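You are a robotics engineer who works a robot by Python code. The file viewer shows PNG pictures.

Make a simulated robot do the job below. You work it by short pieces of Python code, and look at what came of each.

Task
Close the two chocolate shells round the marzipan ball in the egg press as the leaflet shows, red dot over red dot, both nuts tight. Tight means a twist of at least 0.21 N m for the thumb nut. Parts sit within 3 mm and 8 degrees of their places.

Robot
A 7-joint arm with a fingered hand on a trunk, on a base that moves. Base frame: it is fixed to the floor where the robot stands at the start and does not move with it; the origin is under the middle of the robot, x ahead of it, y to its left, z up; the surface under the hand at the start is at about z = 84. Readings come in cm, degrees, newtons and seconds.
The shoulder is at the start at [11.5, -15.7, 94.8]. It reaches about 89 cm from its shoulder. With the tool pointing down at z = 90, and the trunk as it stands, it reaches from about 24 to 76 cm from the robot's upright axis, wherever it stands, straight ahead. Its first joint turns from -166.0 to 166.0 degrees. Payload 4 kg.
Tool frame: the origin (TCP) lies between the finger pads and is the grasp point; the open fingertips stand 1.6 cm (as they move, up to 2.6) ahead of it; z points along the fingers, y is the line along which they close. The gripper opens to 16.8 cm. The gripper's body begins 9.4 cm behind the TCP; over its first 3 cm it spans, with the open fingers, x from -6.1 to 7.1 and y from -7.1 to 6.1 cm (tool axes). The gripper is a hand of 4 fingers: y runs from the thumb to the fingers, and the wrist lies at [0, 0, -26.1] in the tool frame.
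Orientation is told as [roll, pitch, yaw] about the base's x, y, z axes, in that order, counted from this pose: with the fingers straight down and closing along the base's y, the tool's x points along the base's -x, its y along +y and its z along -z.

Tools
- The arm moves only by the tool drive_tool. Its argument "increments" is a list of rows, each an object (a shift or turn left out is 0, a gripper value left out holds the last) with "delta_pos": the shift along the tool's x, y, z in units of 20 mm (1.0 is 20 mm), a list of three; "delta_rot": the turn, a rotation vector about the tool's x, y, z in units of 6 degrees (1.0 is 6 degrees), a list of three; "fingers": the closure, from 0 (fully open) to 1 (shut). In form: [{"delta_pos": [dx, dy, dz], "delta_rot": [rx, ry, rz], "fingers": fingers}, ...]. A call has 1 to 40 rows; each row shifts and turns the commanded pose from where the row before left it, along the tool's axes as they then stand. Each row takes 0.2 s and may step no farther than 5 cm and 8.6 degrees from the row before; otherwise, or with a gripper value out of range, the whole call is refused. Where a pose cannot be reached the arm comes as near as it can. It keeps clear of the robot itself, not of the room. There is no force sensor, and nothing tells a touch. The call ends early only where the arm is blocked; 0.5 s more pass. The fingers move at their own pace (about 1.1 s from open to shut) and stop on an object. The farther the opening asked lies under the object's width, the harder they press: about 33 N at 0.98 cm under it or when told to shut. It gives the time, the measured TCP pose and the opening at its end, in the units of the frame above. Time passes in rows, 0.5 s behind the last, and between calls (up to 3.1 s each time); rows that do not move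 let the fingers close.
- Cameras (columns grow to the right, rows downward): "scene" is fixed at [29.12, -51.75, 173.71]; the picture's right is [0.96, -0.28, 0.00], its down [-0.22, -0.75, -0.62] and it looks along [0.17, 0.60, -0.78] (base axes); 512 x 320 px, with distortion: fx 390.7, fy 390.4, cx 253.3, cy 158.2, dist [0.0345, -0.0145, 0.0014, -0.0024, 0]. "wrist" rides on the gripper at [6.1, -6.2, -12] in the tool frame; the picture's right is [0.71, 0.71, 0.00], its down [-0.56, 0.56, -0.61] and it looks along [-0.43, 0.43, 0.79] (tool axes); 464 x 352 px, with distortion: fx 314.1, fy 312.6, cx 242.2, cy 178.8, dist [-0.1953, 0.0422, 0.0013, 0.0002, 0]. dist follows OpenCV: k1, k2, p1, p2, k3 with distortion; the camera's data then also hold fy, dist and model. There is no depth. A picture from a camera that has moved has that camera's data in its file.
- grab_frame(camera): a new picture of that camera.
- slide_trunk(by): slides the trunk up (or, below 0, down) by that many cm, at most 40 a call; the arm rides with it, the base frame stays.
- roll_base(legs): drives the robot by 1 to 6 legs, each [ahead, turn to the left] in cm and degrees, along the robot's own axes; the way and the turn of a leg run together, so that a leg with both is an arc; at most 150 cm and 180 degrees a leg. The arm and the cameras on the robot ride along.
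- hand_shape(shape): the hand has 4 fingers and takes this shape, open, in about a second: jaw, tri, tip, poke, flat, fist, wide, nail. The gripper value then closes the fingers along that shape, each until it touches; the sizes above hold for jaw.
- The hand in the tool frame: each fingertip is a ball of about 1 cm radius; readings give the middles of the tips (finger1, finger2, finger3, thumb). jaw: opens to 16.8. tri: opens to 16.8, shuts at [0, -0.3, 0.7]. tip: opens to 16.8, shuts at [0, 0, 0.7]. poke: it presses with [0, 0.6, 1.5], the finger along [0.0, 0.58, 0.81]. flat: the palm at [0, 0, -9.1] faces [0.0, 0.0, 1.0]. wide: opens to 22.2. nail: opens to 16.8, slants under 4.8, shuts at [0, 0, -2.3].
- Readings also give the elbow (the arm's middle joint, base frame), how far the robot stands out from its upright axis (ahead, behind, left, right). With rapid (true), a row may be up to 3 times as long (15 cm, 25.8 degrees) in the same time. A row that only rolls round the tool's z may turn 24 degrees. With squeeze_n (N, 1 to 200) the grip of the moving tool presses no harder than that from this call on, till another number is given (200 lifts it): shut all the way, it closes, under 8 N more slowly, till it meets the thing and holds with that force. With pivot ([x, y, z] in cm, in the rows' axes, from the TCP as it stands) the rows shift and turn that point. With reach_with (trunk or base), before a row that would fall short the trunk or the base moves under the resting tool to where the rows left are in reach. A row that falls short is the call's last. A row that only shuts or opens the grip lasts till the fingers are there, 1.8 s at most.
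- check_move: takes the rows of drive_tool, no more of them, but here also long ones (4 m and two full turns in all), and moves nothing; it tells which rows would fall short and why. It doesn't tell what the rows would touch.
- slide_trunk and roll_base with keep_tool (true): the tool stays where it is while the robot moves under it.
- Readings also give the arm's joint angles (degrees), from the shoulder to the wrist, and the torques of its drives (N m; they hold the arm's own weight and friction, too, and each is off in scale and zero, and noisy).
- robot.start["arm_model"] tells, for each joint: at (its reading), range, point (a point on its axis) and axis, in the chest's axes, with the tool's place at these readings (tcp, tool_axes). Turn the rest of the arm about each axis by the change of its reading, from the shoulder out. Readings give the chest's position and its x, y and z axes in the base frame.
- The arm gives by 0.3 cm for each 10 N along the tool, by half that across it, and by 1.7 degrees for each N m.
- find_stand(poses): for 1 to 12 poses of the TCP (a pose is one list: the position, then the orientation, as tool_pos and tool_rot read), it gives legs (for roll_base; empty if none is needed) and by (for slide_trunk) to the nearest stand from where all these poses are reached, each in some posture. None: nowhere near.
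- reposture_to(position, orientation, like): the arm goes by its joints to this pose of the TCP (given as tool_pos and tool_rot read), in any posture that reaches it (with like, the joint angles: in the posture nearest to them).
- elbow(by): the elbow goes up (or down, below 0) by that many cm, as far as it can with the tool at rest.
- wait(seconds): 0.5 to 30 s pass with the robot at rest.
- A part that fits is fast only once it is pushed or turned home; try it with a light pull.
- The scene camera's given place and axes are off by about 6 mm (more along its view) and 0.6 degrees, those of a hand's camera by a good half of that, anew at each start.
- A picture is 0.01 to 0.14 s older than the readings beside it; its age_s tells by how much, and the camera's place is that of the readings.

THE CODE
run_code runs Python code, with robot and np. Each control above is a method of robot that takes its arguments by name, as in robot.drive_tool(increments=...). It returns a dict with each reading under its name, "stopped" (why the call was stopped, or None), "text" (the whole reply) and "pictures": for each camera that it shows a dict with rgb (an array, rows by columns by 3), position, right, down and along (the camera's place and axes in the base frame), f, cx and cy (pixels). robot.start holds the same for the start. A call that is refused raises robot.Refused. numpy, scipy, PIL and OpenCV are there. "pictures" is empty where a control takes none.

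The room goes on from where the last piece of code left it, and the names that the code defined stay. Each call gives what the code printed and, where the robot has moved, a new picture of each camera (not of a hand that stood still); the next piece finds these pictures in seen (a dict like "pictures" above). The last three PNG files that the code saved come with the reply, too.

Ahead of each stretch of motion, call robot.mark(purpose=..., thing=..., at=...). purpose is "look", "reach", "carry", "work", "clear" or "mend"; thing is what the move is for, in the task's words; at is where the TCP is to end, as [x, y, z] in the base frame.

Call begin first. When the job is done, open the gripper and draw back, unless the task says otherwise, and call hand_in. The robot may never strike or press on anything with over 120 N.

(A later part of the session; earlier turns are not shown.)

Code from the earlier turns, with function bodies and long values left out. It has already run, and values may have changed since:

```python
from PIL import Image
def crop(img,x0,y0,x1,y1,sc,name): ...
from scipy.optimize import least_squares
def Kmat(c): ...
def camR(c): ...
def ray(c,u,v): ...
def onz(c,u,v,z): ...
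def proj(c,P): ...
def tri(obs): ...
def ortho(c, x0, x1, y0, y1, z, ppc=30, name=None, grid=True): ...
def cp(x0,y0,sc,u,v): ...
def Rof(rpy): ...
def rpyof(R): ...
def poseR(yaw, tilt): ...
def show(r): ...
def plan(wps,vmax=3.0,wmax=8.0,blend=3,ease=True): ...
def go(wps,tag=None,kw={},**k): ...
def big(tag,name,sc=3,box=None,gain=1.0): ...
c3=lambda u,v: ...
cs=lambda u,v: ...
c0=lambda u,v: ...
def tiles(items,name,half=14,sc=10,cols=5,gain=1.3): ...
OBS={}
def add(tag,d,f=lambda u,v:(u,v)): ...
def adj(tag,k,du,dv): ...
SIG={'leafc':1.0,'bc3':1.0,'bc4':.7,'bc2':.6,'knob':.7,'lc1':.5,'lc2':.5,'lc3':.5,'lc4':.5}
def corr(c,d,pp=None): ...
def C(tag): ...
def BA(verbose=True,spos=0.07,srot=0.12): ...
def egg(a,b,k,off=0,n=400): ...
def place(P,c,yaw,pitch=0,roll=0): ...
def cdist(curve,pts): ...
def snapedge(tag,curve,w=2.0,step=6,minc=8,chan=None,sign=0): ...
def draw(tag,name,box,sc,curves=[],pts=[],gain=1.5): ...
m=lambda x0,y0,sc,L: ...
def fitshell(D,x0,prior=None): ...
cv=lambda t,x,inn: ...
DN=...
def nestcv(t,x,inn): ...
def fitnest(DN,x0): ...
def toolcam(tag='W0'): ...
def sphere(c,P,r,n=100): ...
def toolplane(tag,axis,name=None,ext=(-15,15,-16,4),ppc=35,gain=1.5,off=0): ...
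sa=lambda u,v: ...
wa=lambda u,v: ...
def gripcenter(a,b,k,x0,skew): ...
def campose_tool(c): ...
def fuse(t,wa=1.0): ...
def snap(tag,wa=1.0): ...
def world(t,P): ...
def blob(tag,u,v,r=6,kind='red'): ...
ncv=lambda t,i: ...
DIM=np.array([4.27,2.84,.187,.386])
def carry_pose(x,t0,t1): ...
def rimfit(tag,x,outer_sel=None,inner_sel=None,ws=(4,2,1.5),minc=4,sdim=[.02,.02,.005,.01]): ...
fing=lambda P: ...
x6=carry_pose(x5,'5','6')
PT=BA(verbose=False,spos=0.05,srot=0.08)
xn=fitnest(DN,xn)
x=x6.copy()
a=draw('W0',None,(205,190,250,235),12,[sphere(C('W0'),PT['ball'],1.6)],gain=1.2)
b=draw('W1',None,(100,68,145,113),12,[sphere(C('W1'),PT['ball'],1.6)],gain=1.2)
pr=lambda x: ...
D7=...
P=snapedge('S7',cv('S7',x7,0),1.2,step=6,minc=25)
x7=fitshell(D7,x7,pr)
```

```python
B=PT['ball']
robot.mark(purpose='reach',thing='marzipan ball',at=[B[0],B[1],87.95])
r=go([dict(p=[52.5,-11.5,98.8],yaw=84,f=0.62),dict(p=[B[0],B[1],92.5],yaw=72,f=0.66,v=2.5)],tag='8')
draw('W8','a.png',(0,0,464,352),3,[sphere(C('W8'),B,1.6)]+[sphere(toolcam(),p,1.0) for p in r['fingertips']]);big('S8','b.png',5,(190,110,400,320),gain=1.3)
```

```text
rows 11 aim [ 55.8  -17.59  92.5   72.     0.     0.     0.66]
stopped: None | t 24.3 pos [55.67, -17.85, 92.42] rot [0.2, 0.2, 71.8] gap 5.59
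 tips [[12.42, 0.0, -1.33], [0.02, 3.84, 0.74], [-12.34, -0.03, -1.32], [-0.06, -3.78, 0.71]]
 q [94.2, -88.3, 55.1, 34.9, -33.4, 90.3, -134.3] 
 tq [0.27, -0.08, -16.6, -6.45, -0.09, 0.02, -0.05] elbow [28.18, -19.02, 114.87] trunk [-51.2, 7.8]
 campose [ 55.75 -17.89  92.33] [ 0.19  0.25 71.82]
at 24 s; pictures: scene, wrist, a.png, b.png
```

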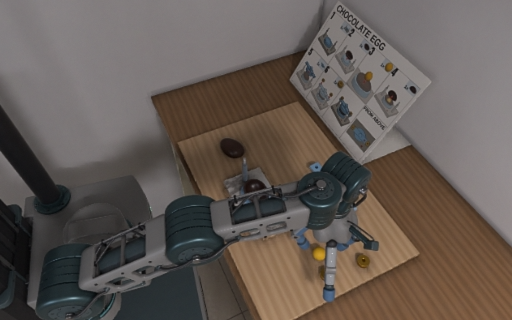

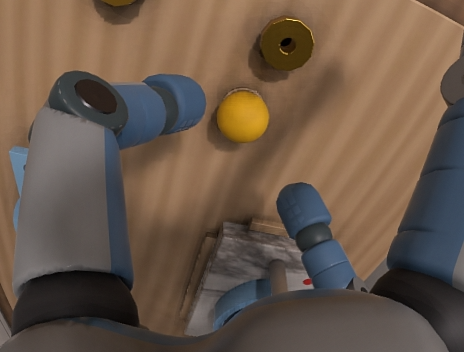

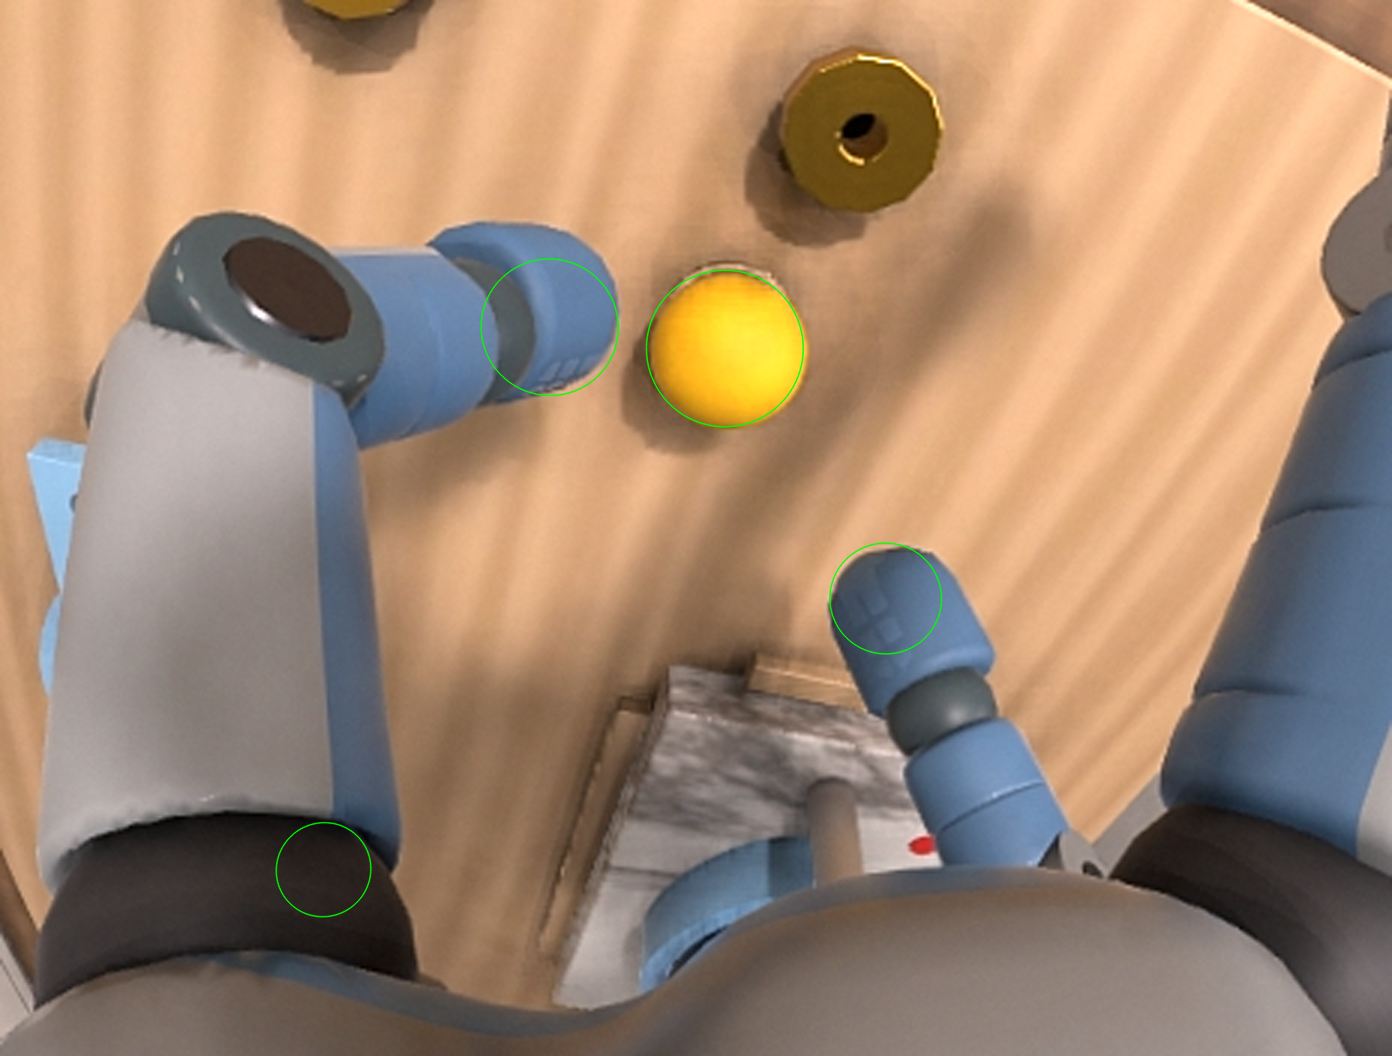

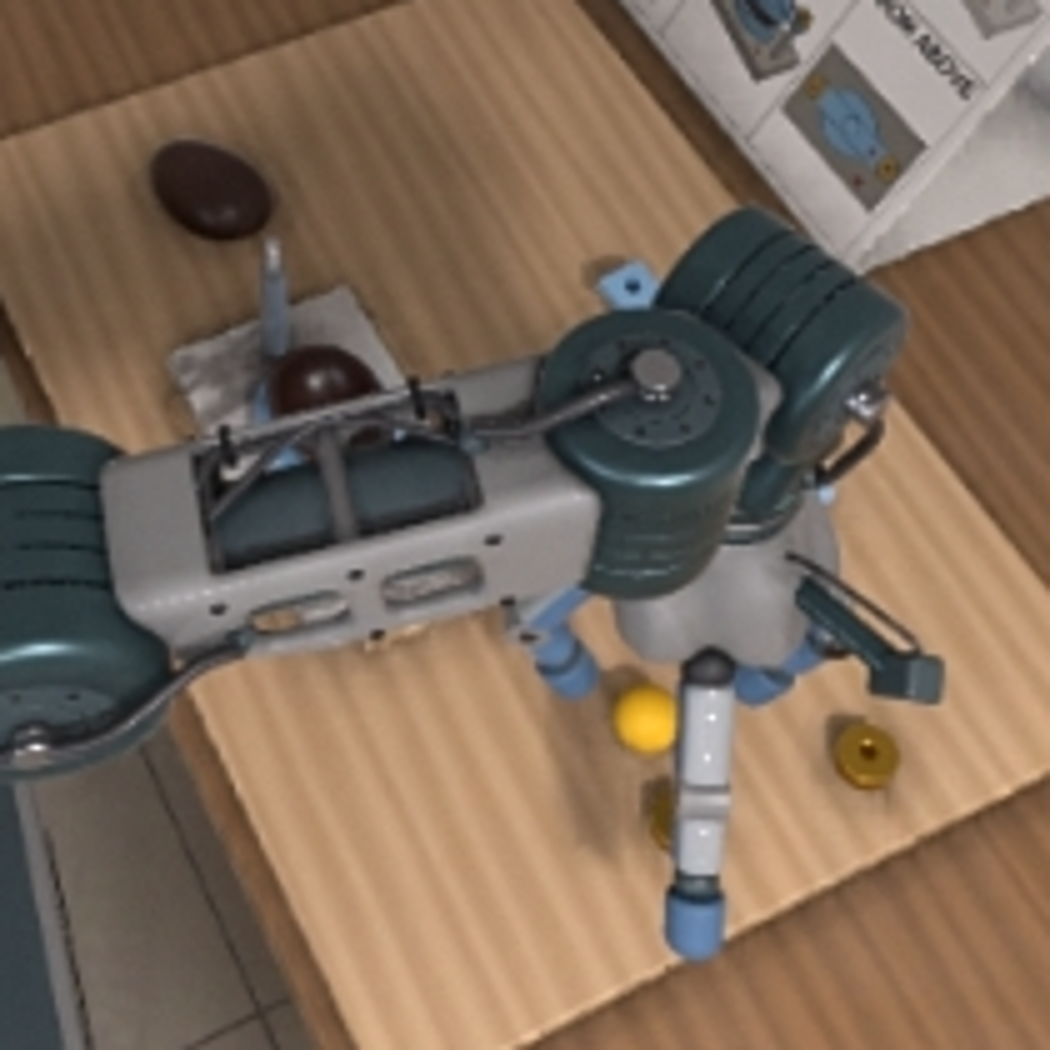

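```python
fuse('8',0.3)
def ballfit(tag,P,r=1.6):
    E=snapedge(tag,sphere(C(tag),P,r),2.5,step=2,chan=[1,1,-2],minc=25)
    c=C(tag); Dr=np.array([ray(c,*e) for e in E])
    o=least_squares(lambda n:Dr@n-1,np.linalg.lstsq(Dr,np.ones(len(Dr)),rcond=None)[0],loss='soft_l1',f_scale=1e-4); n=o.x
    d=n/np.linalg.norm(n); sa_=np.sqrt(1-1/np.linalg.norm(n)**2)
    return tuple(proj(c,c['position']+d*20)[0]),sa_
for t in ('W0','W1','W8','S2'):
    uv,sa_=ballfit(t,B); print(t,uv,OBS.get((t,'ball')),sa_*np.linalg.norm(B-C(t)['position'])); OBS[(t,'ball')]=uv
OBS[('W8','nutA')]=c3(861,137); OBS[('W8','bc3')]=c3(667,707); OBS[('W8','lc4')]=c3(27,453)
for k in [('W0','bc3'),('W0','bc4'),('W0','lc3')]: OBS.pop(k)
PT=BA(verbose=False,spos=0.06,srot=0.08); print({k:np.round(PT[k],2) for k in('tipR','tipL','ball','bdot','nutA','nutB','knob')})
B=PT['ball']
r=go([dict(p=[B[0]+.02,B[1]+.05,B[2]+1.08],f=0.71,v=1.3)],blend=2)
```

```text
W0 (np.float64(226.96897010059953), np.float64(216.2249783806118)) (226.975, 216.075) 1.514504416393
W1 (np.float64(121.44806710266612), np.float64(91.09339057103593)) (121.66666666666667, 90.66666666666667) 1.5627767554893977
W8 (np.float64(242.37224876042097), np.float64(116.78579381110605)) None 1.571615517455798
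S2 (np.float64(319.0674990038002), np.float64(253.32789397892384)) (319.0, 253.2) 1.4734696057464445
cost 21.96593443873223 n 98
W [-0.14  0.13  0.16 -0.2  -0.11 -0.08] sd [0.05 0.16 0.21 0.11 0.11 0.12]
S [ 0.01  0.08 -1.16 -0.02 -0.16  0.2 ] sd [0.34 0.36 0.3  0.2  0.19 0.15]
big {('S2', 'bc3'): [0.5, 0.8], ('W8', 'bc3'): [0.4, 0.8]}
{'tipR': array([46.73, -6.4 , 96.14]), 'tipL': array([44.21,  8.18, 96.15]), 'ball': array([ 55.77, -17.63,  86.9 ]), 'bdot': array([42.45, -5.17, 87.18]), 'nutA': array([ 55.58, -22.64,  86.84]), 'nutB': array([ 65.31, -22.03,  86.84]), 'knob': array([66.11, -1.2 , 90.15])}
rows 5 aim [ 55.79 -17.58  87.98  72.     0.     0.     0.71]
stopped: None | t 25.7 pos [55.79, -17.64, 88.01] rot [0.1, 0.4, 71.9] gap 5.13
 tips [[12.42, 0.0, -1.33], [-0.03, 3.33, 0.58], [-12.34, -0.03, -1.32], [0.04, -3.41, 0.65]]
 q [99.5, -93.3, 65.6, 24.3, -36.4, 90.4, -131.7] 
 tq [0.46, 0.2, -18.02, -6.34, -0.08, -0.06, 0.0] elbow [28.68, -19.15, 110.36] trunk [-51.2, 7.8]
at 26 s; pictures: scene, wrist
```

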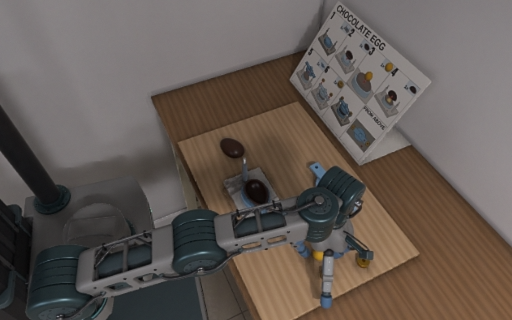

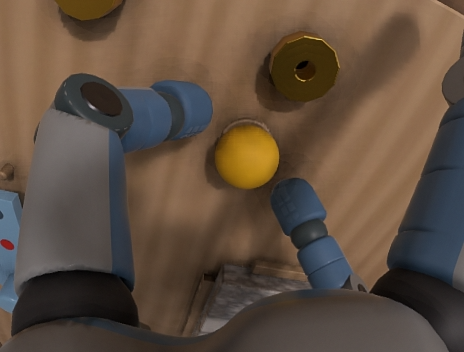

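```python
snap('9')
r=go([dict(f=1.0)],blend=1,kw=dict(squeeze_n=4),tag='10')
uv,sa_=ballfit('W10',B); print(uv,1.57/sa_, C('W10')['position']+ray(C('W10'),*uv)*1.57/sa_)
draw('W10','a.png',(0,0,464,352),3,[sphere(C('W10'),B,1.57)]+[sphere(toolcam(),p,1.0) for p in r['fingertips']])
big('W9','b.png',10,(0,140,70,270),gain=1.6);big('W9','c.png',9,(250,15,360,120),gain=1.8)
```

```text
campose [ 55.98 -17.64  87.78] [ 0.14  0.21 71.98]
rows 1 aim [ 55.79 -17.58  87.98  72.     0.     0.     1.  ]
stopped: None | t 27.2 pos [55.78, -17.64, 88.02] rot [0.1, 0.4, 71.9] gap 3.03
 tips [[11.93, 0.0, -0.82], [-0.05, 2.56, 0.56], [-11.88, -0.05, -0.8], [-0.01, -2.17, 0.64]]
 q [99.5, -93.4, 65.5, 24.4, -36.4, 90.4, -131.7] 
 tq [0.35, 0.12, -17.65, -6.45, -0.08, -0.07, 0.0] elbow [28.68, -19.15, 110.36] trunk [-51.2, 7.8]
 campose [ 55.97 -17.65  87.79] [ 0.14  0.2  71.98]
(np.float64(246.76725896770168), np.float64(156.30559769735902)) 15.508290419470368 [ 55.71227951 -17.59047776  86.92749707]
at 27 s; pictures: scene, wrist, a.png, b.png, c.png
```

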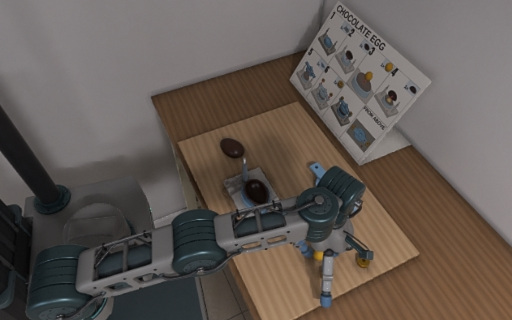

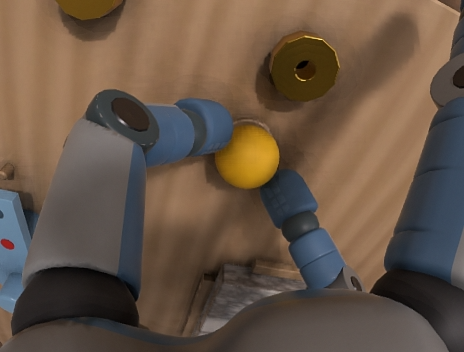

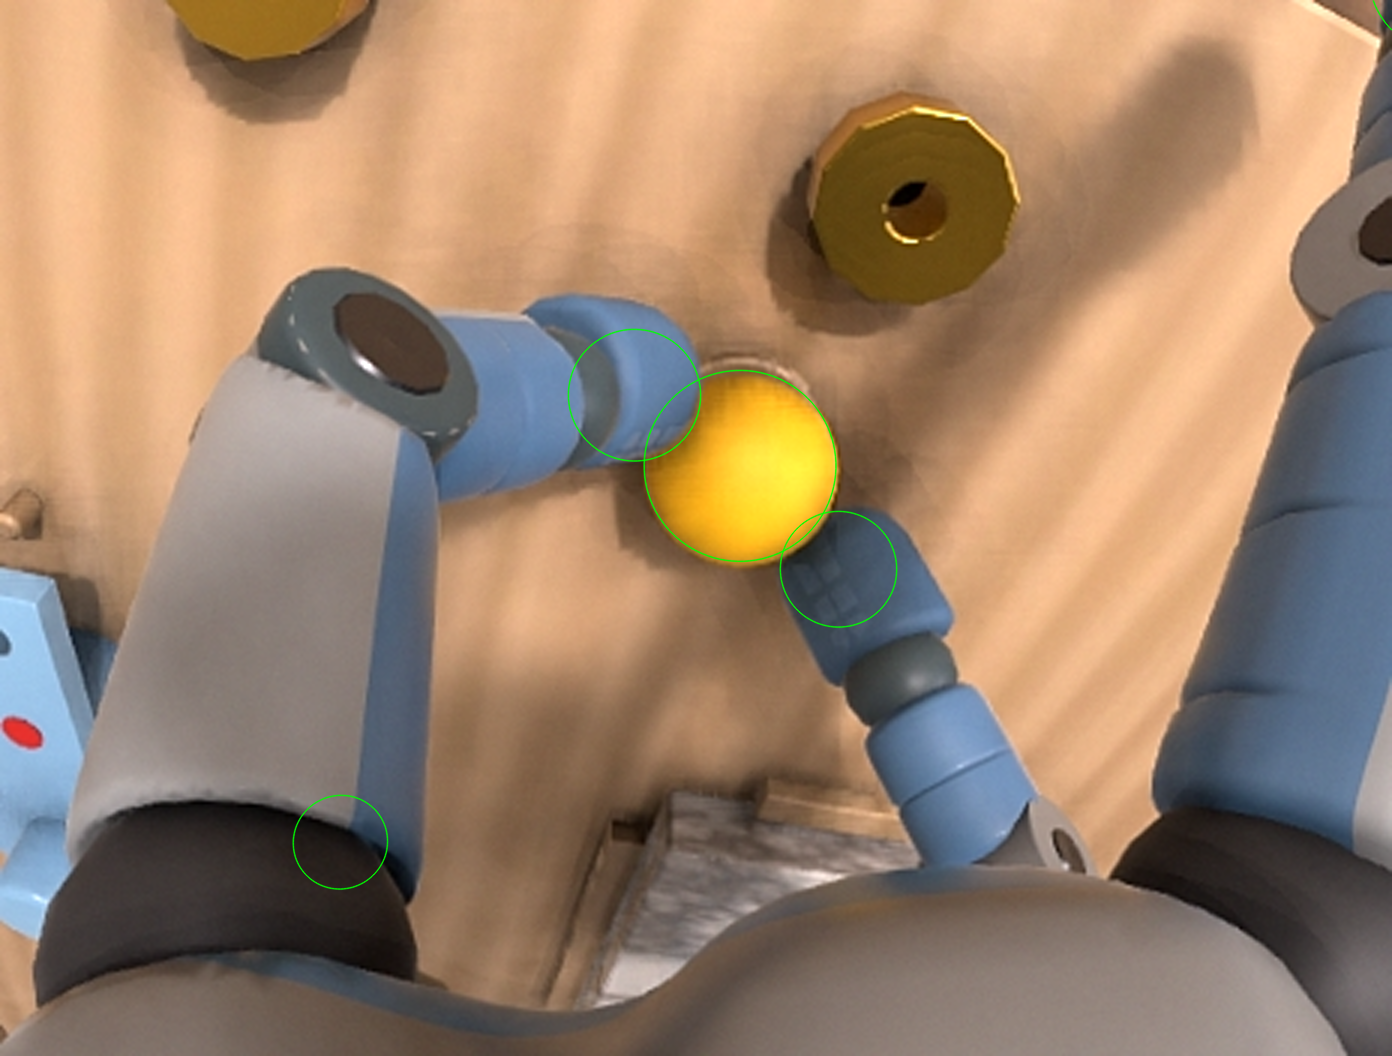

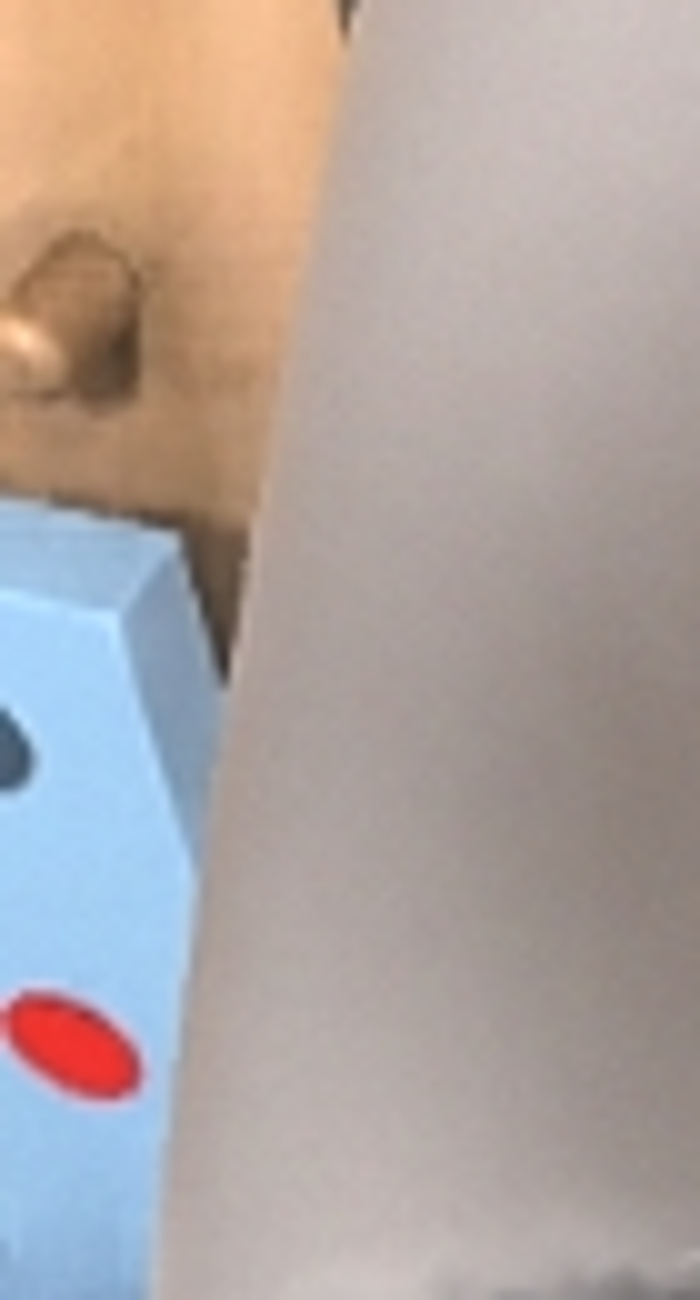

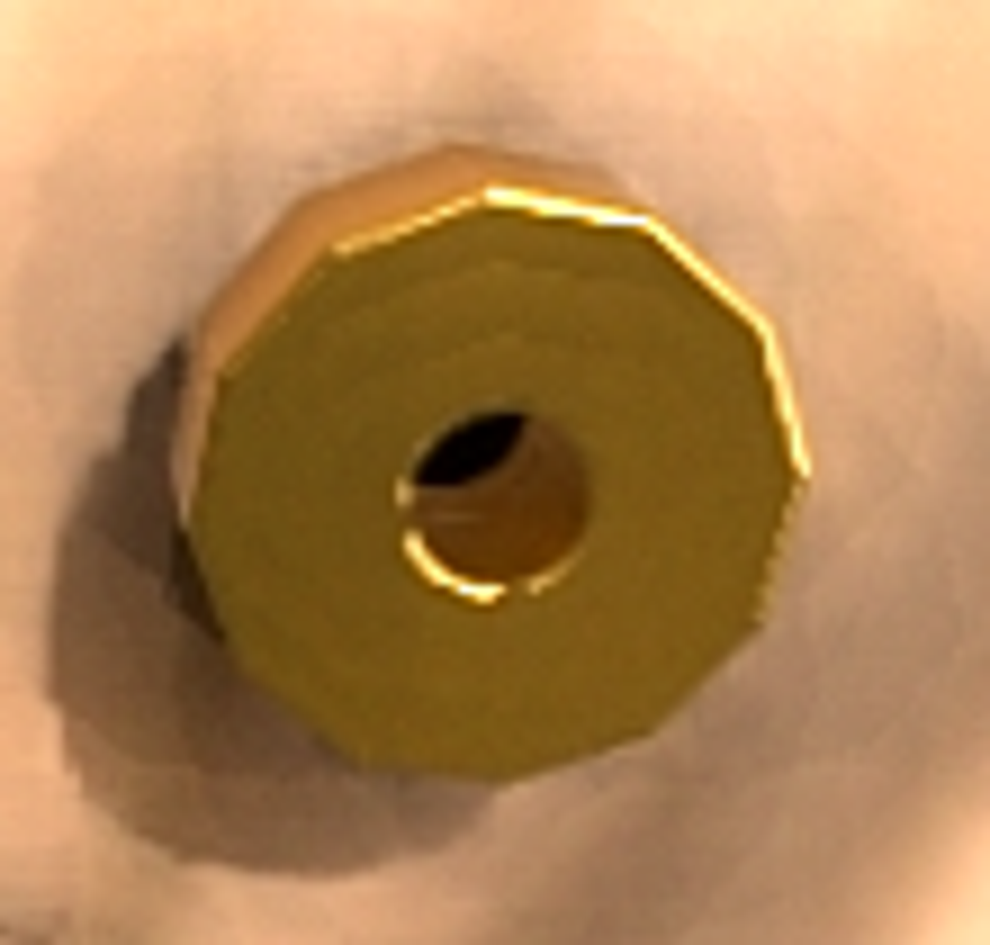

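```python
T=[45.42,1.62]
robot.mark(purpose='carry',thing='marzipan ball',at=[T[0],T[1],92.5])
r=go([dict(p=[B[0],B[1],91],v=1.6),dict(p=[54,-14,99.3]),dict(p=[46.2,0.3,99.3]),dict(p=[T[0],T[1],97.3],v=2),dict(p=[T[0],T[1],93.8],v=1.8),dict(p=[T[0],T[1],92.52],v=0.7)],tag='11')
draw('W11','a.png',(0,0,464,352),3,[cv('W11',x7,0),cv('W11',x7,1)]+[sphere(toolcam(),p,1.0) for p in r['fingertips']]);big('S11','b.png',8,(200,130,320,250),gain=1.3)
```

```text
rows 18 aim [45.42  1.62 92.52 72.    0.    0.    1.  ]
stopped: None | t 31.3 pos [45.47, 1.79, 92.4] rot [0.0, -0.1, 71.9] gap 2.96
 tips [[10.78, 0.07, -0.09], [-0.05, 2.56, 0.56], [-10.68, -0.04, 0.0], [-0.01, -2.17, 0.64]]
 q [121.9, -134.6, 55.3, 34.8, -39.7, 89.9, -109.6] 
 tq [-0.53, 0.76, -17.16, -6.06, 0.06, -0.13, -0.03] elbow [20.34, -8.72, 114.86] trunk [-51.2, 7.8]
 campose [45.41  1.77 92.42] [ 3.000e-02 -8.000e-02  7.193e+01]
at 31 s; pictures: scene, wrist, a.png, b.png
```

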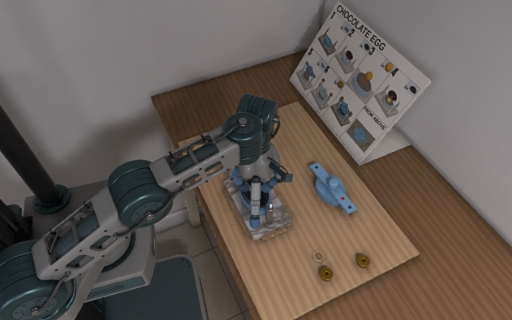

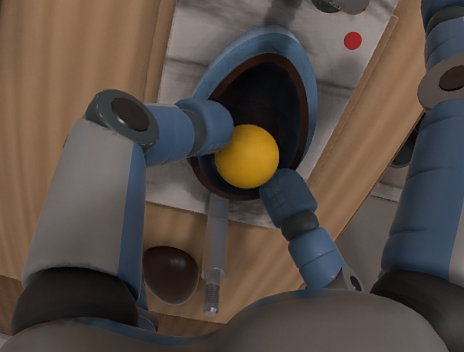

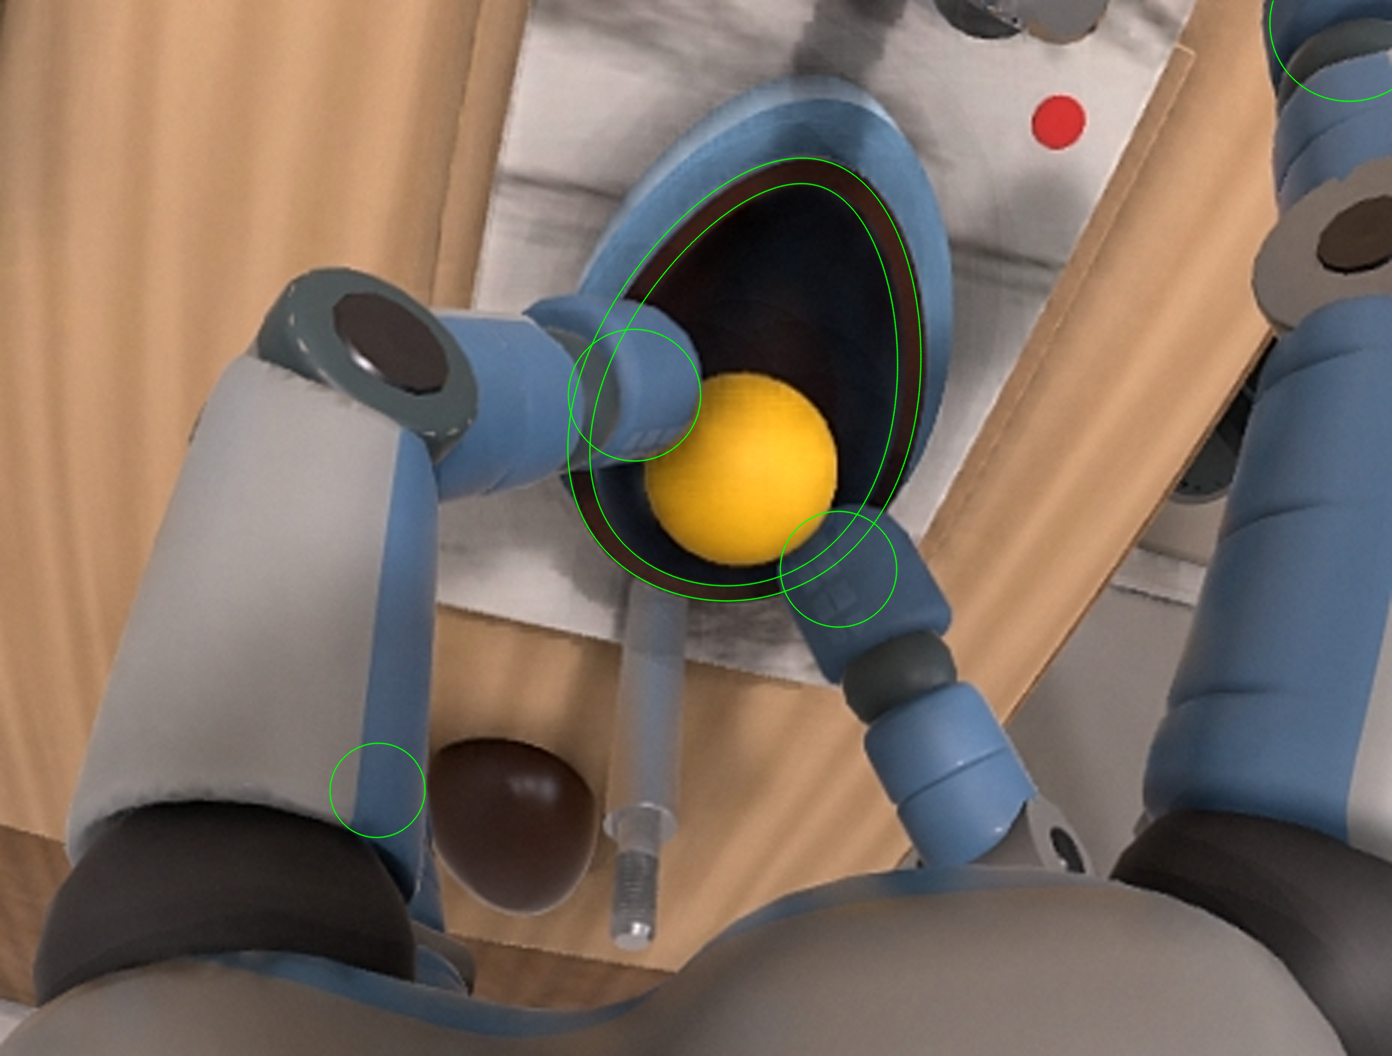

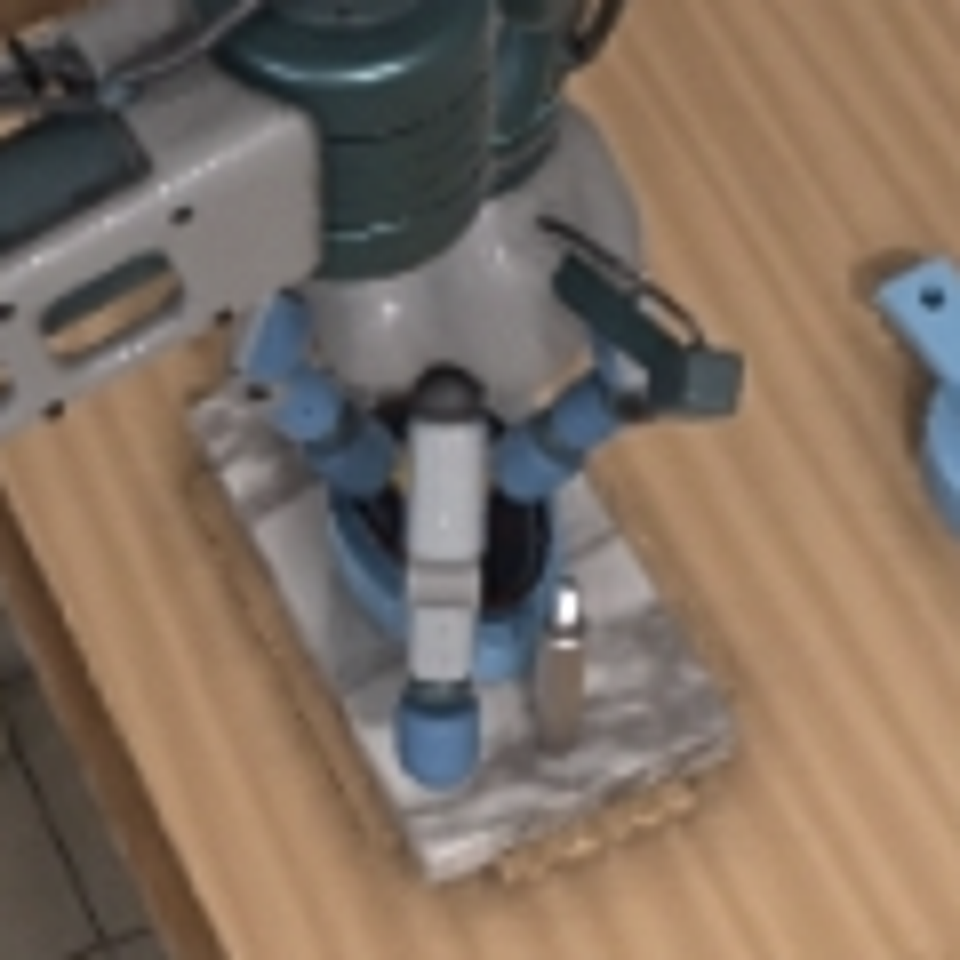

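```python
robot.mark(purpose='clear',thing='marzipan ball',at=[T[0],T[1],99.3])
r=go([dict(f=0.76,n=3),dict(p=[T[0],T[1],94],v=1.3),dict(p=[T[0],T[1],99.3],f=0.55,v=2.6)],blend=2,tag='12')
draw('W12','a.png',(0,0,464,352),3,[cv('W12',x7,0),cv('W12',x7,1)]);big('W11','b.png',10,(130,230,240,330),gain=1.8);big('S2','c.png',20,(212,130,255,167),gain=2.0)
```

```text
rows 8 aim [45.42  1.62 99.3  72.    0.    0.    0.55]
stopped: None | t 33.4 pos [45.56, 1.59, 99.15] rot [0.0, -0.1, 71.9] gap 7.6
 tips [[12.36, -0.04, -1.18], [-0.02, 4.64, 0.71], [-12.35, 0.0, -1.2], [-0.03, -4.84, 0.61]]
 q [100.4, -117.6, 37.3, 52.8, -36.5, 89.8, -108.2] 
 tq [0.55, 0.01, -14.3, -6.62, -0.13, 0.06, 0.02] elbow [20.87, -10.76, 121.42] trunk [-51.2, 7.8]
 campose [45.63  1.65 99.3 ] [7.00e-02 1.00e-02 7.19e+01]
at 33 s; pictures: scene, wrist, a.png, b.png, c.png
```

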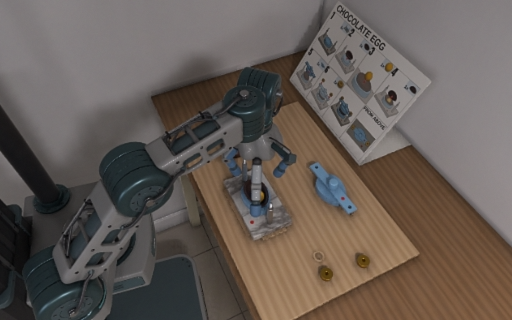

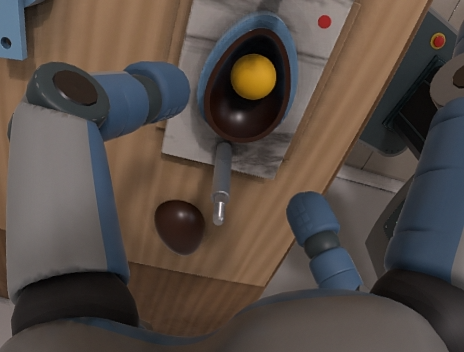

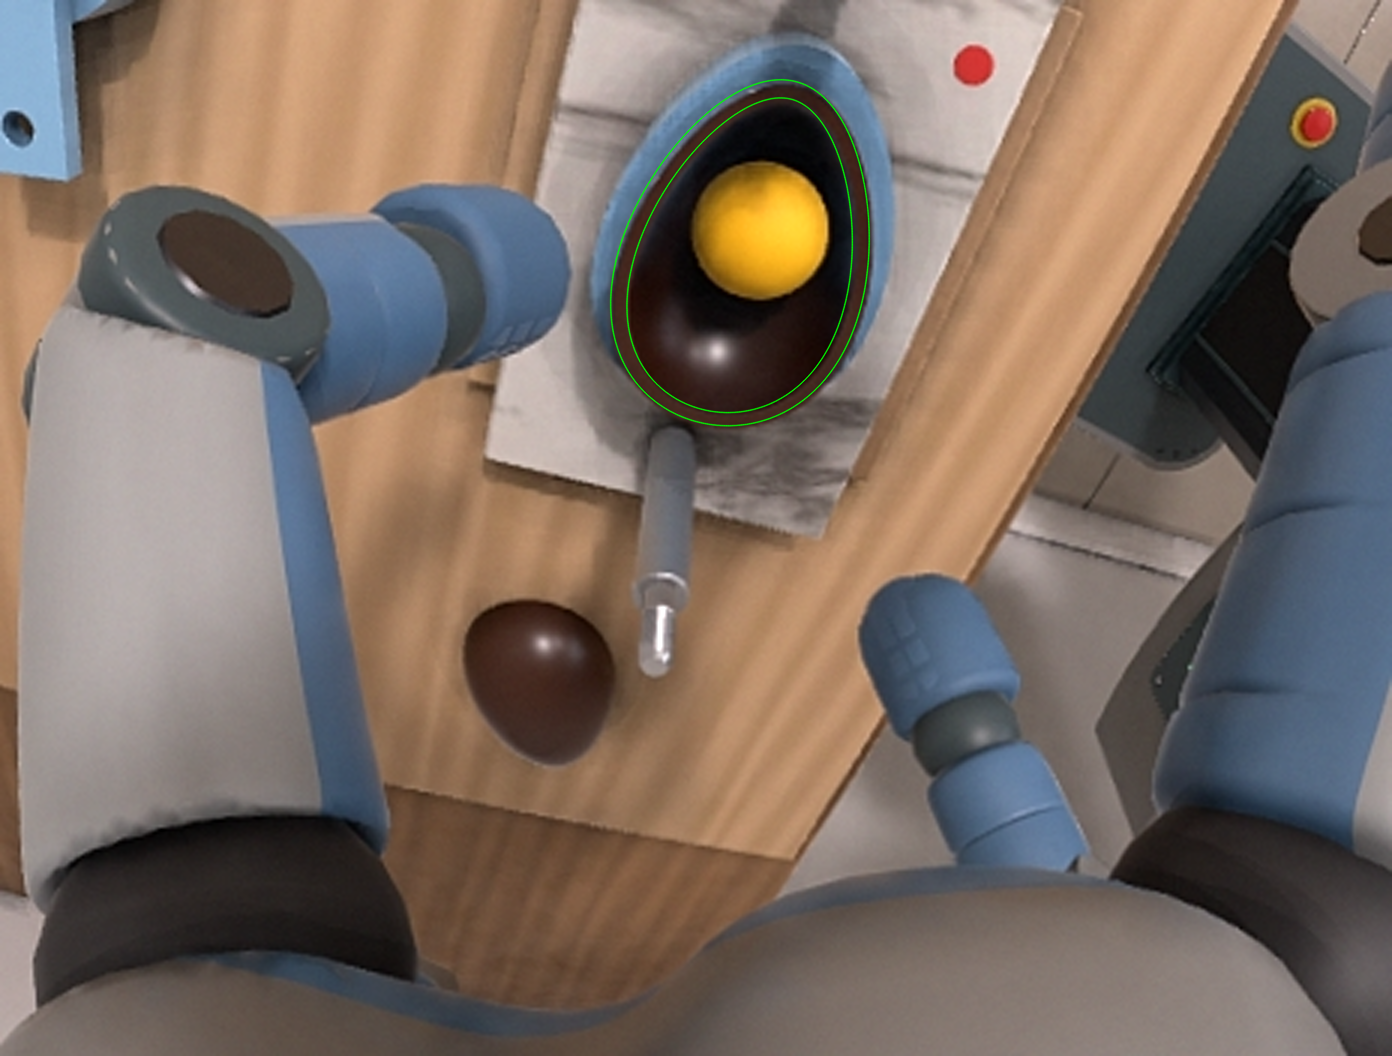

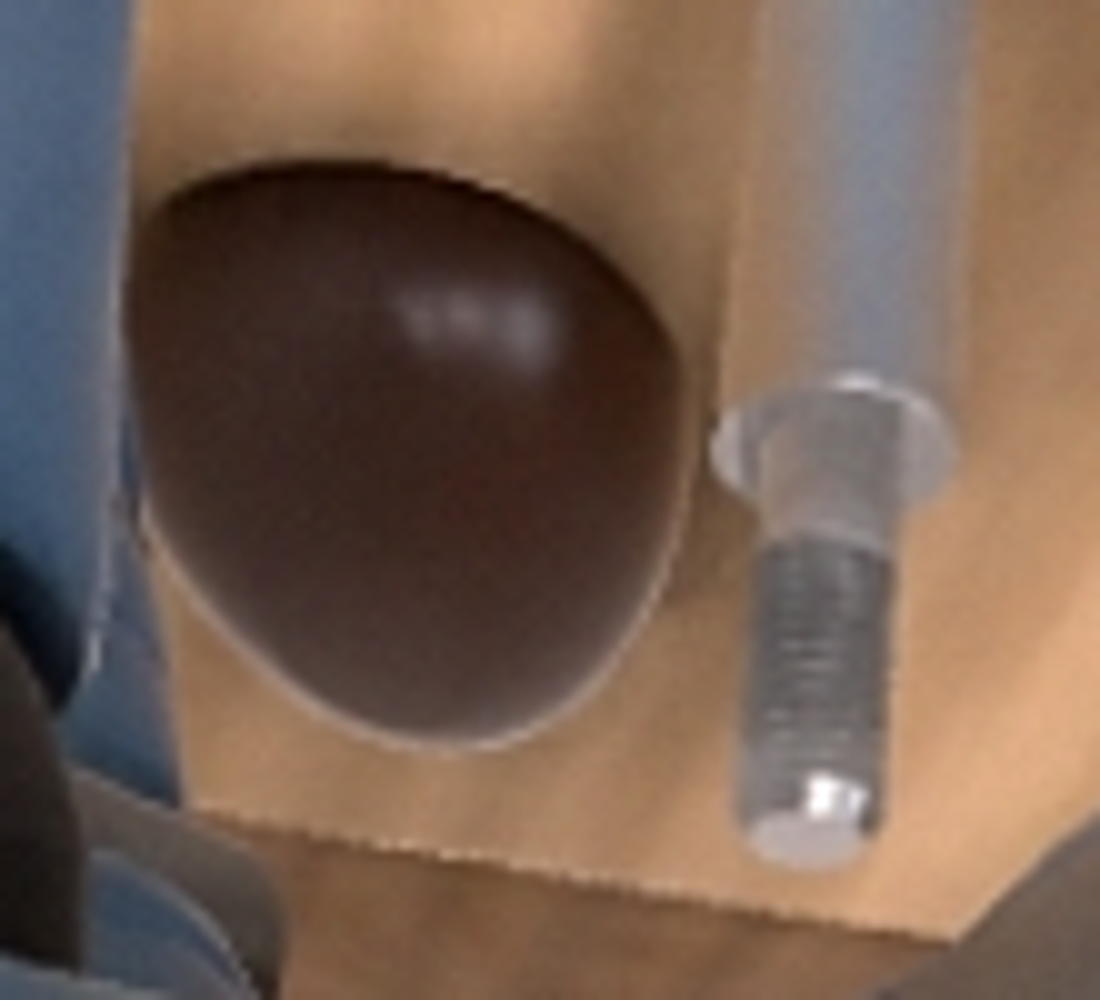

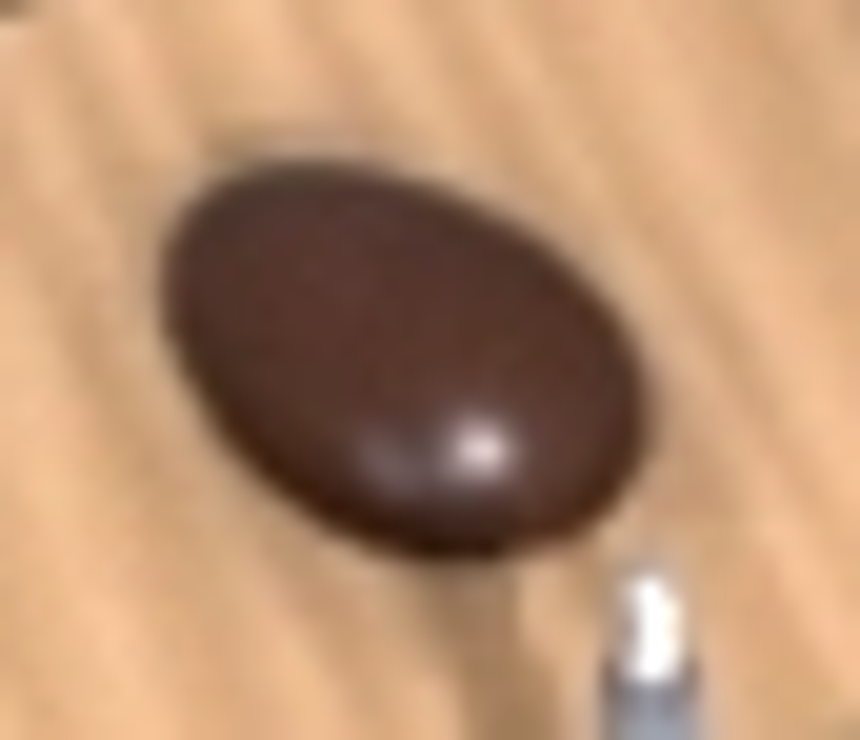

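```python
OBS[('W11','bdot')]=blob('W11',*c3(1058,122),12);OBS[('W12','bdot')]=blob('W12',*c3(973,64),10)
add('W11',dict(tipL=(811,838),shL=(835,452)),lambda u,v:cp(130,230,10,u,v))
add('W12',dict(tipL=(655,664),shL=(662,592),bc2=(484,459),bc1=(821,539),lholeL=(18,129),lc2=(68,180)),c3)
fuse('11',.5);fuse('12',.5)
PT=BA(verbose=False,spos=0.06,srot=0.08); print({k:np.round(PT[k],2) for k in('tipR','tipL','shL','bdot','lholeL','lholeR','knob')})
xn=fitnest(DN,xn)
def rimsnap(tag,x,w=1.2,sel=None):
    P=snapedge(tag,cv(tag,x,0),w,step=4,minc=15); return P[sel(P)] if sel else P
D7[('W12',0)]=rimsnap('W12',x7,1.8)
x12=fitshell({k:D7[k] for k in [('W12',0),('W7',0),('S7',0)]},x7,pr)
uv,sa_=ballfit('W12',[45.5,1,89.8]); Bn=C('W12')['position']+ray(C('W12'),*uv)*1.57/sa_; print('ball',uv,Bn,onz(C('W12'),*uv,89.8))
from scipy.spatial import ConvexHull
def dome(a,b,k,hs=1.0):
    E=egg(a,b,k,0,160); E=E[E[:,1]>=0]; ph=np.linspace(0,np.pi,50)
    return np.concatenate([np.c_[E[:,0],E[:,1]*np.cos(p),hs*E[:,1]*np.sin(p)] for p in ph])
def resample(P,n=400):
    P=np.vstack([P,P[:1]]); L=np.r_[0,np.cumsum(np.linalg.norm(np.diff(P,axis=0),axis=1))]; t=np.linspace(0,L[-1],n,endpoint=False)
    return np.c_[np.interp(t,L,P[:,0]),np.interp(t,L,P[:,1])]
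DM=dome(4.27,2.84,.187)
def sil(tag,x):
    uv=proj(C(tag),place(DM,x[:3],*x[3:6])); return resample(uv[ConvexHull(uv).vertices])
def fitdome(DD,x0,tilt=False,prior=None):
    n=6 if tilt else 4
    full=lambda x:np.r_[x,np.zeros(6-n)]
    o=least_squares(lambda x:np.concatenate([cdist(sil(t,full(x)),P)/.4 for t,P in DD.items()]+([prior(x)] if prior else [])),np.array(x0[:n],float),loss='soft_l1',diff_step=None,x_scale=[1,1,1,10,10,10][:n])
    print(np.round(o.x,2),'rms',np.sqrt(np.mean(o.fun**2))*.4); return full(o.x)
DD={'W12':m(0,0,3,[(464,655),(480,614),(530,599),(585,616),(614,665),(605,720),(555,766),(500,735)]),
    'W11':m(130,230,10,[(160,205),(340,158),(540,205),(680,350),(690,500),(620,660),(450,752),(280,690),(150,530)]),
    'S2':m(212,130,20,[(160,290),(210,185),(310,157),(470,200),(600,305),(650,420),(600,520),(470,560),(300,510),(200,400)])}
for y0 in (110,-70):
    x=fitdome(DD,[43.3,21,85.2,y0]); D2={t:snapedge(t,sil(t,x),1.5,minc=25) for t in DD}; D2['W11']=D2['W11'][D2['W11'][:,0]>147]; x=fitdome(D2,x)
    if y0==110: xu1=x
    else: xu2=x
Image.fromarray(np.hstack([draw('W12',None,(145,190,215,265),8,[sil('W12',x)]) for x in (xu1,xu2)])).save('a.png')
```

```text
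cost 34.185064728811945 n 118
W [-0.15  0.13  0.18 -0.33 -0.12 -0.12] sd [0.05 0.16 0.21 0.09 0.1  0.11]
S [ 0.11  0.03 -1.26  0.01 -0.09  0.15] sd [0.34 0.36 0.3  0.2  0.19 0.15]
big {('S2', 'bc3'): [0.5, 0.8], ('W1', 'bc3'): [-0.2, 0.7], ('W12', 'shL'): [-0.3, 0.8], ('W8', 'bc3'): [0.4, 1.0]}
{'tipR': array([46.71, -6.41, 96.17]), 'tipL': array([44.18,  8.2 , 96.2 ]), 'shL': array([44.18,  8.2 , 93.85]), 'bdot': array([42.43, -5.19, 87.12]), 'lholeL': array([64.32,  6.07, 88.07]), 'lholeR': array([67.75, -8.35, 88.08]), 'knob': array([66.08, -1.2 , 90.07])}
[ 45.444   0.905  89.253 -80.487   3.982   2.685   0.186   0.866] 0.32209032305363694
[ 45.475   1.011  90.577 -77.932   2.323   1.172   4.259   2.885   0.194
   0.386] 
 sd [0.01 0.01 0.02 0.26 0.51 0.52 0.01 0.01 0.   0.01] rms 0.2990680519529755
ball (np.float64(253.01002930289752), np.float64(76.69963155296479)) [45.5318502   0.26453704 89.8980984 ] [45.51315062  0.29322054 89.8       ]
[ 43.77  21.29  85.37 121.1 ] rms 0.6325817703304663
[ 43.76  21.55  85.13 121.23] rms 0.3905979057715579
[ 44.04  21.32  84.97 -57.36] rms 1.4064266807191546
[ 44.02  21.41  84.84 -55.42] rms 0.6357815567310549
at 33 s; pictures: a.png
```

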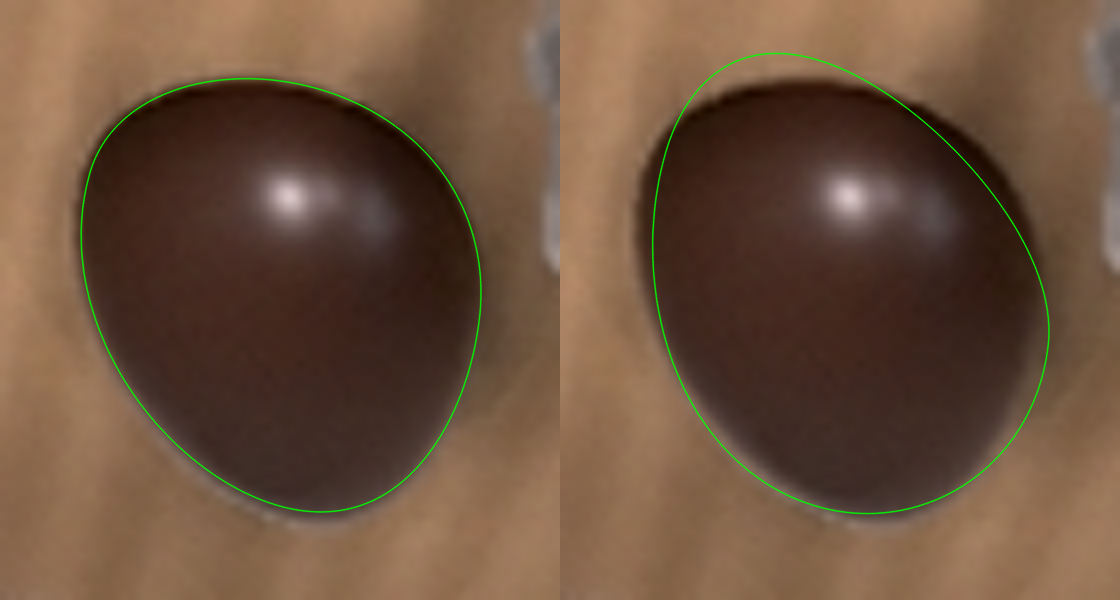

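```python
snap('13',0.5)
uv,sa_=ballfit('W13',[45.5,1,89.8]); print(uv)
draw('W13','a.png',(190,5,310,150),7,[cv('W13',x12,0),cv('W13',x12,1),sphere(C('W13'),[45.35,1.6,89.7],1.57)],gain=1.8);
draw('W12','b.png',(190,5,310,150),7,[cv('W12',x12,0),cv('W12',x12,1)],gain=1.8);big('S13','c.png',14,(230,160,290,220),gain=1.8)
```

```text
campose [45.63  1.65 99.3 ] [7.00e-02 1.00e-02 7.19e+01]
(np.float64(250.8273458226451), np.float64(80.76650358000202))
at 33 s; pictures: a.png, b.png, c.png
```

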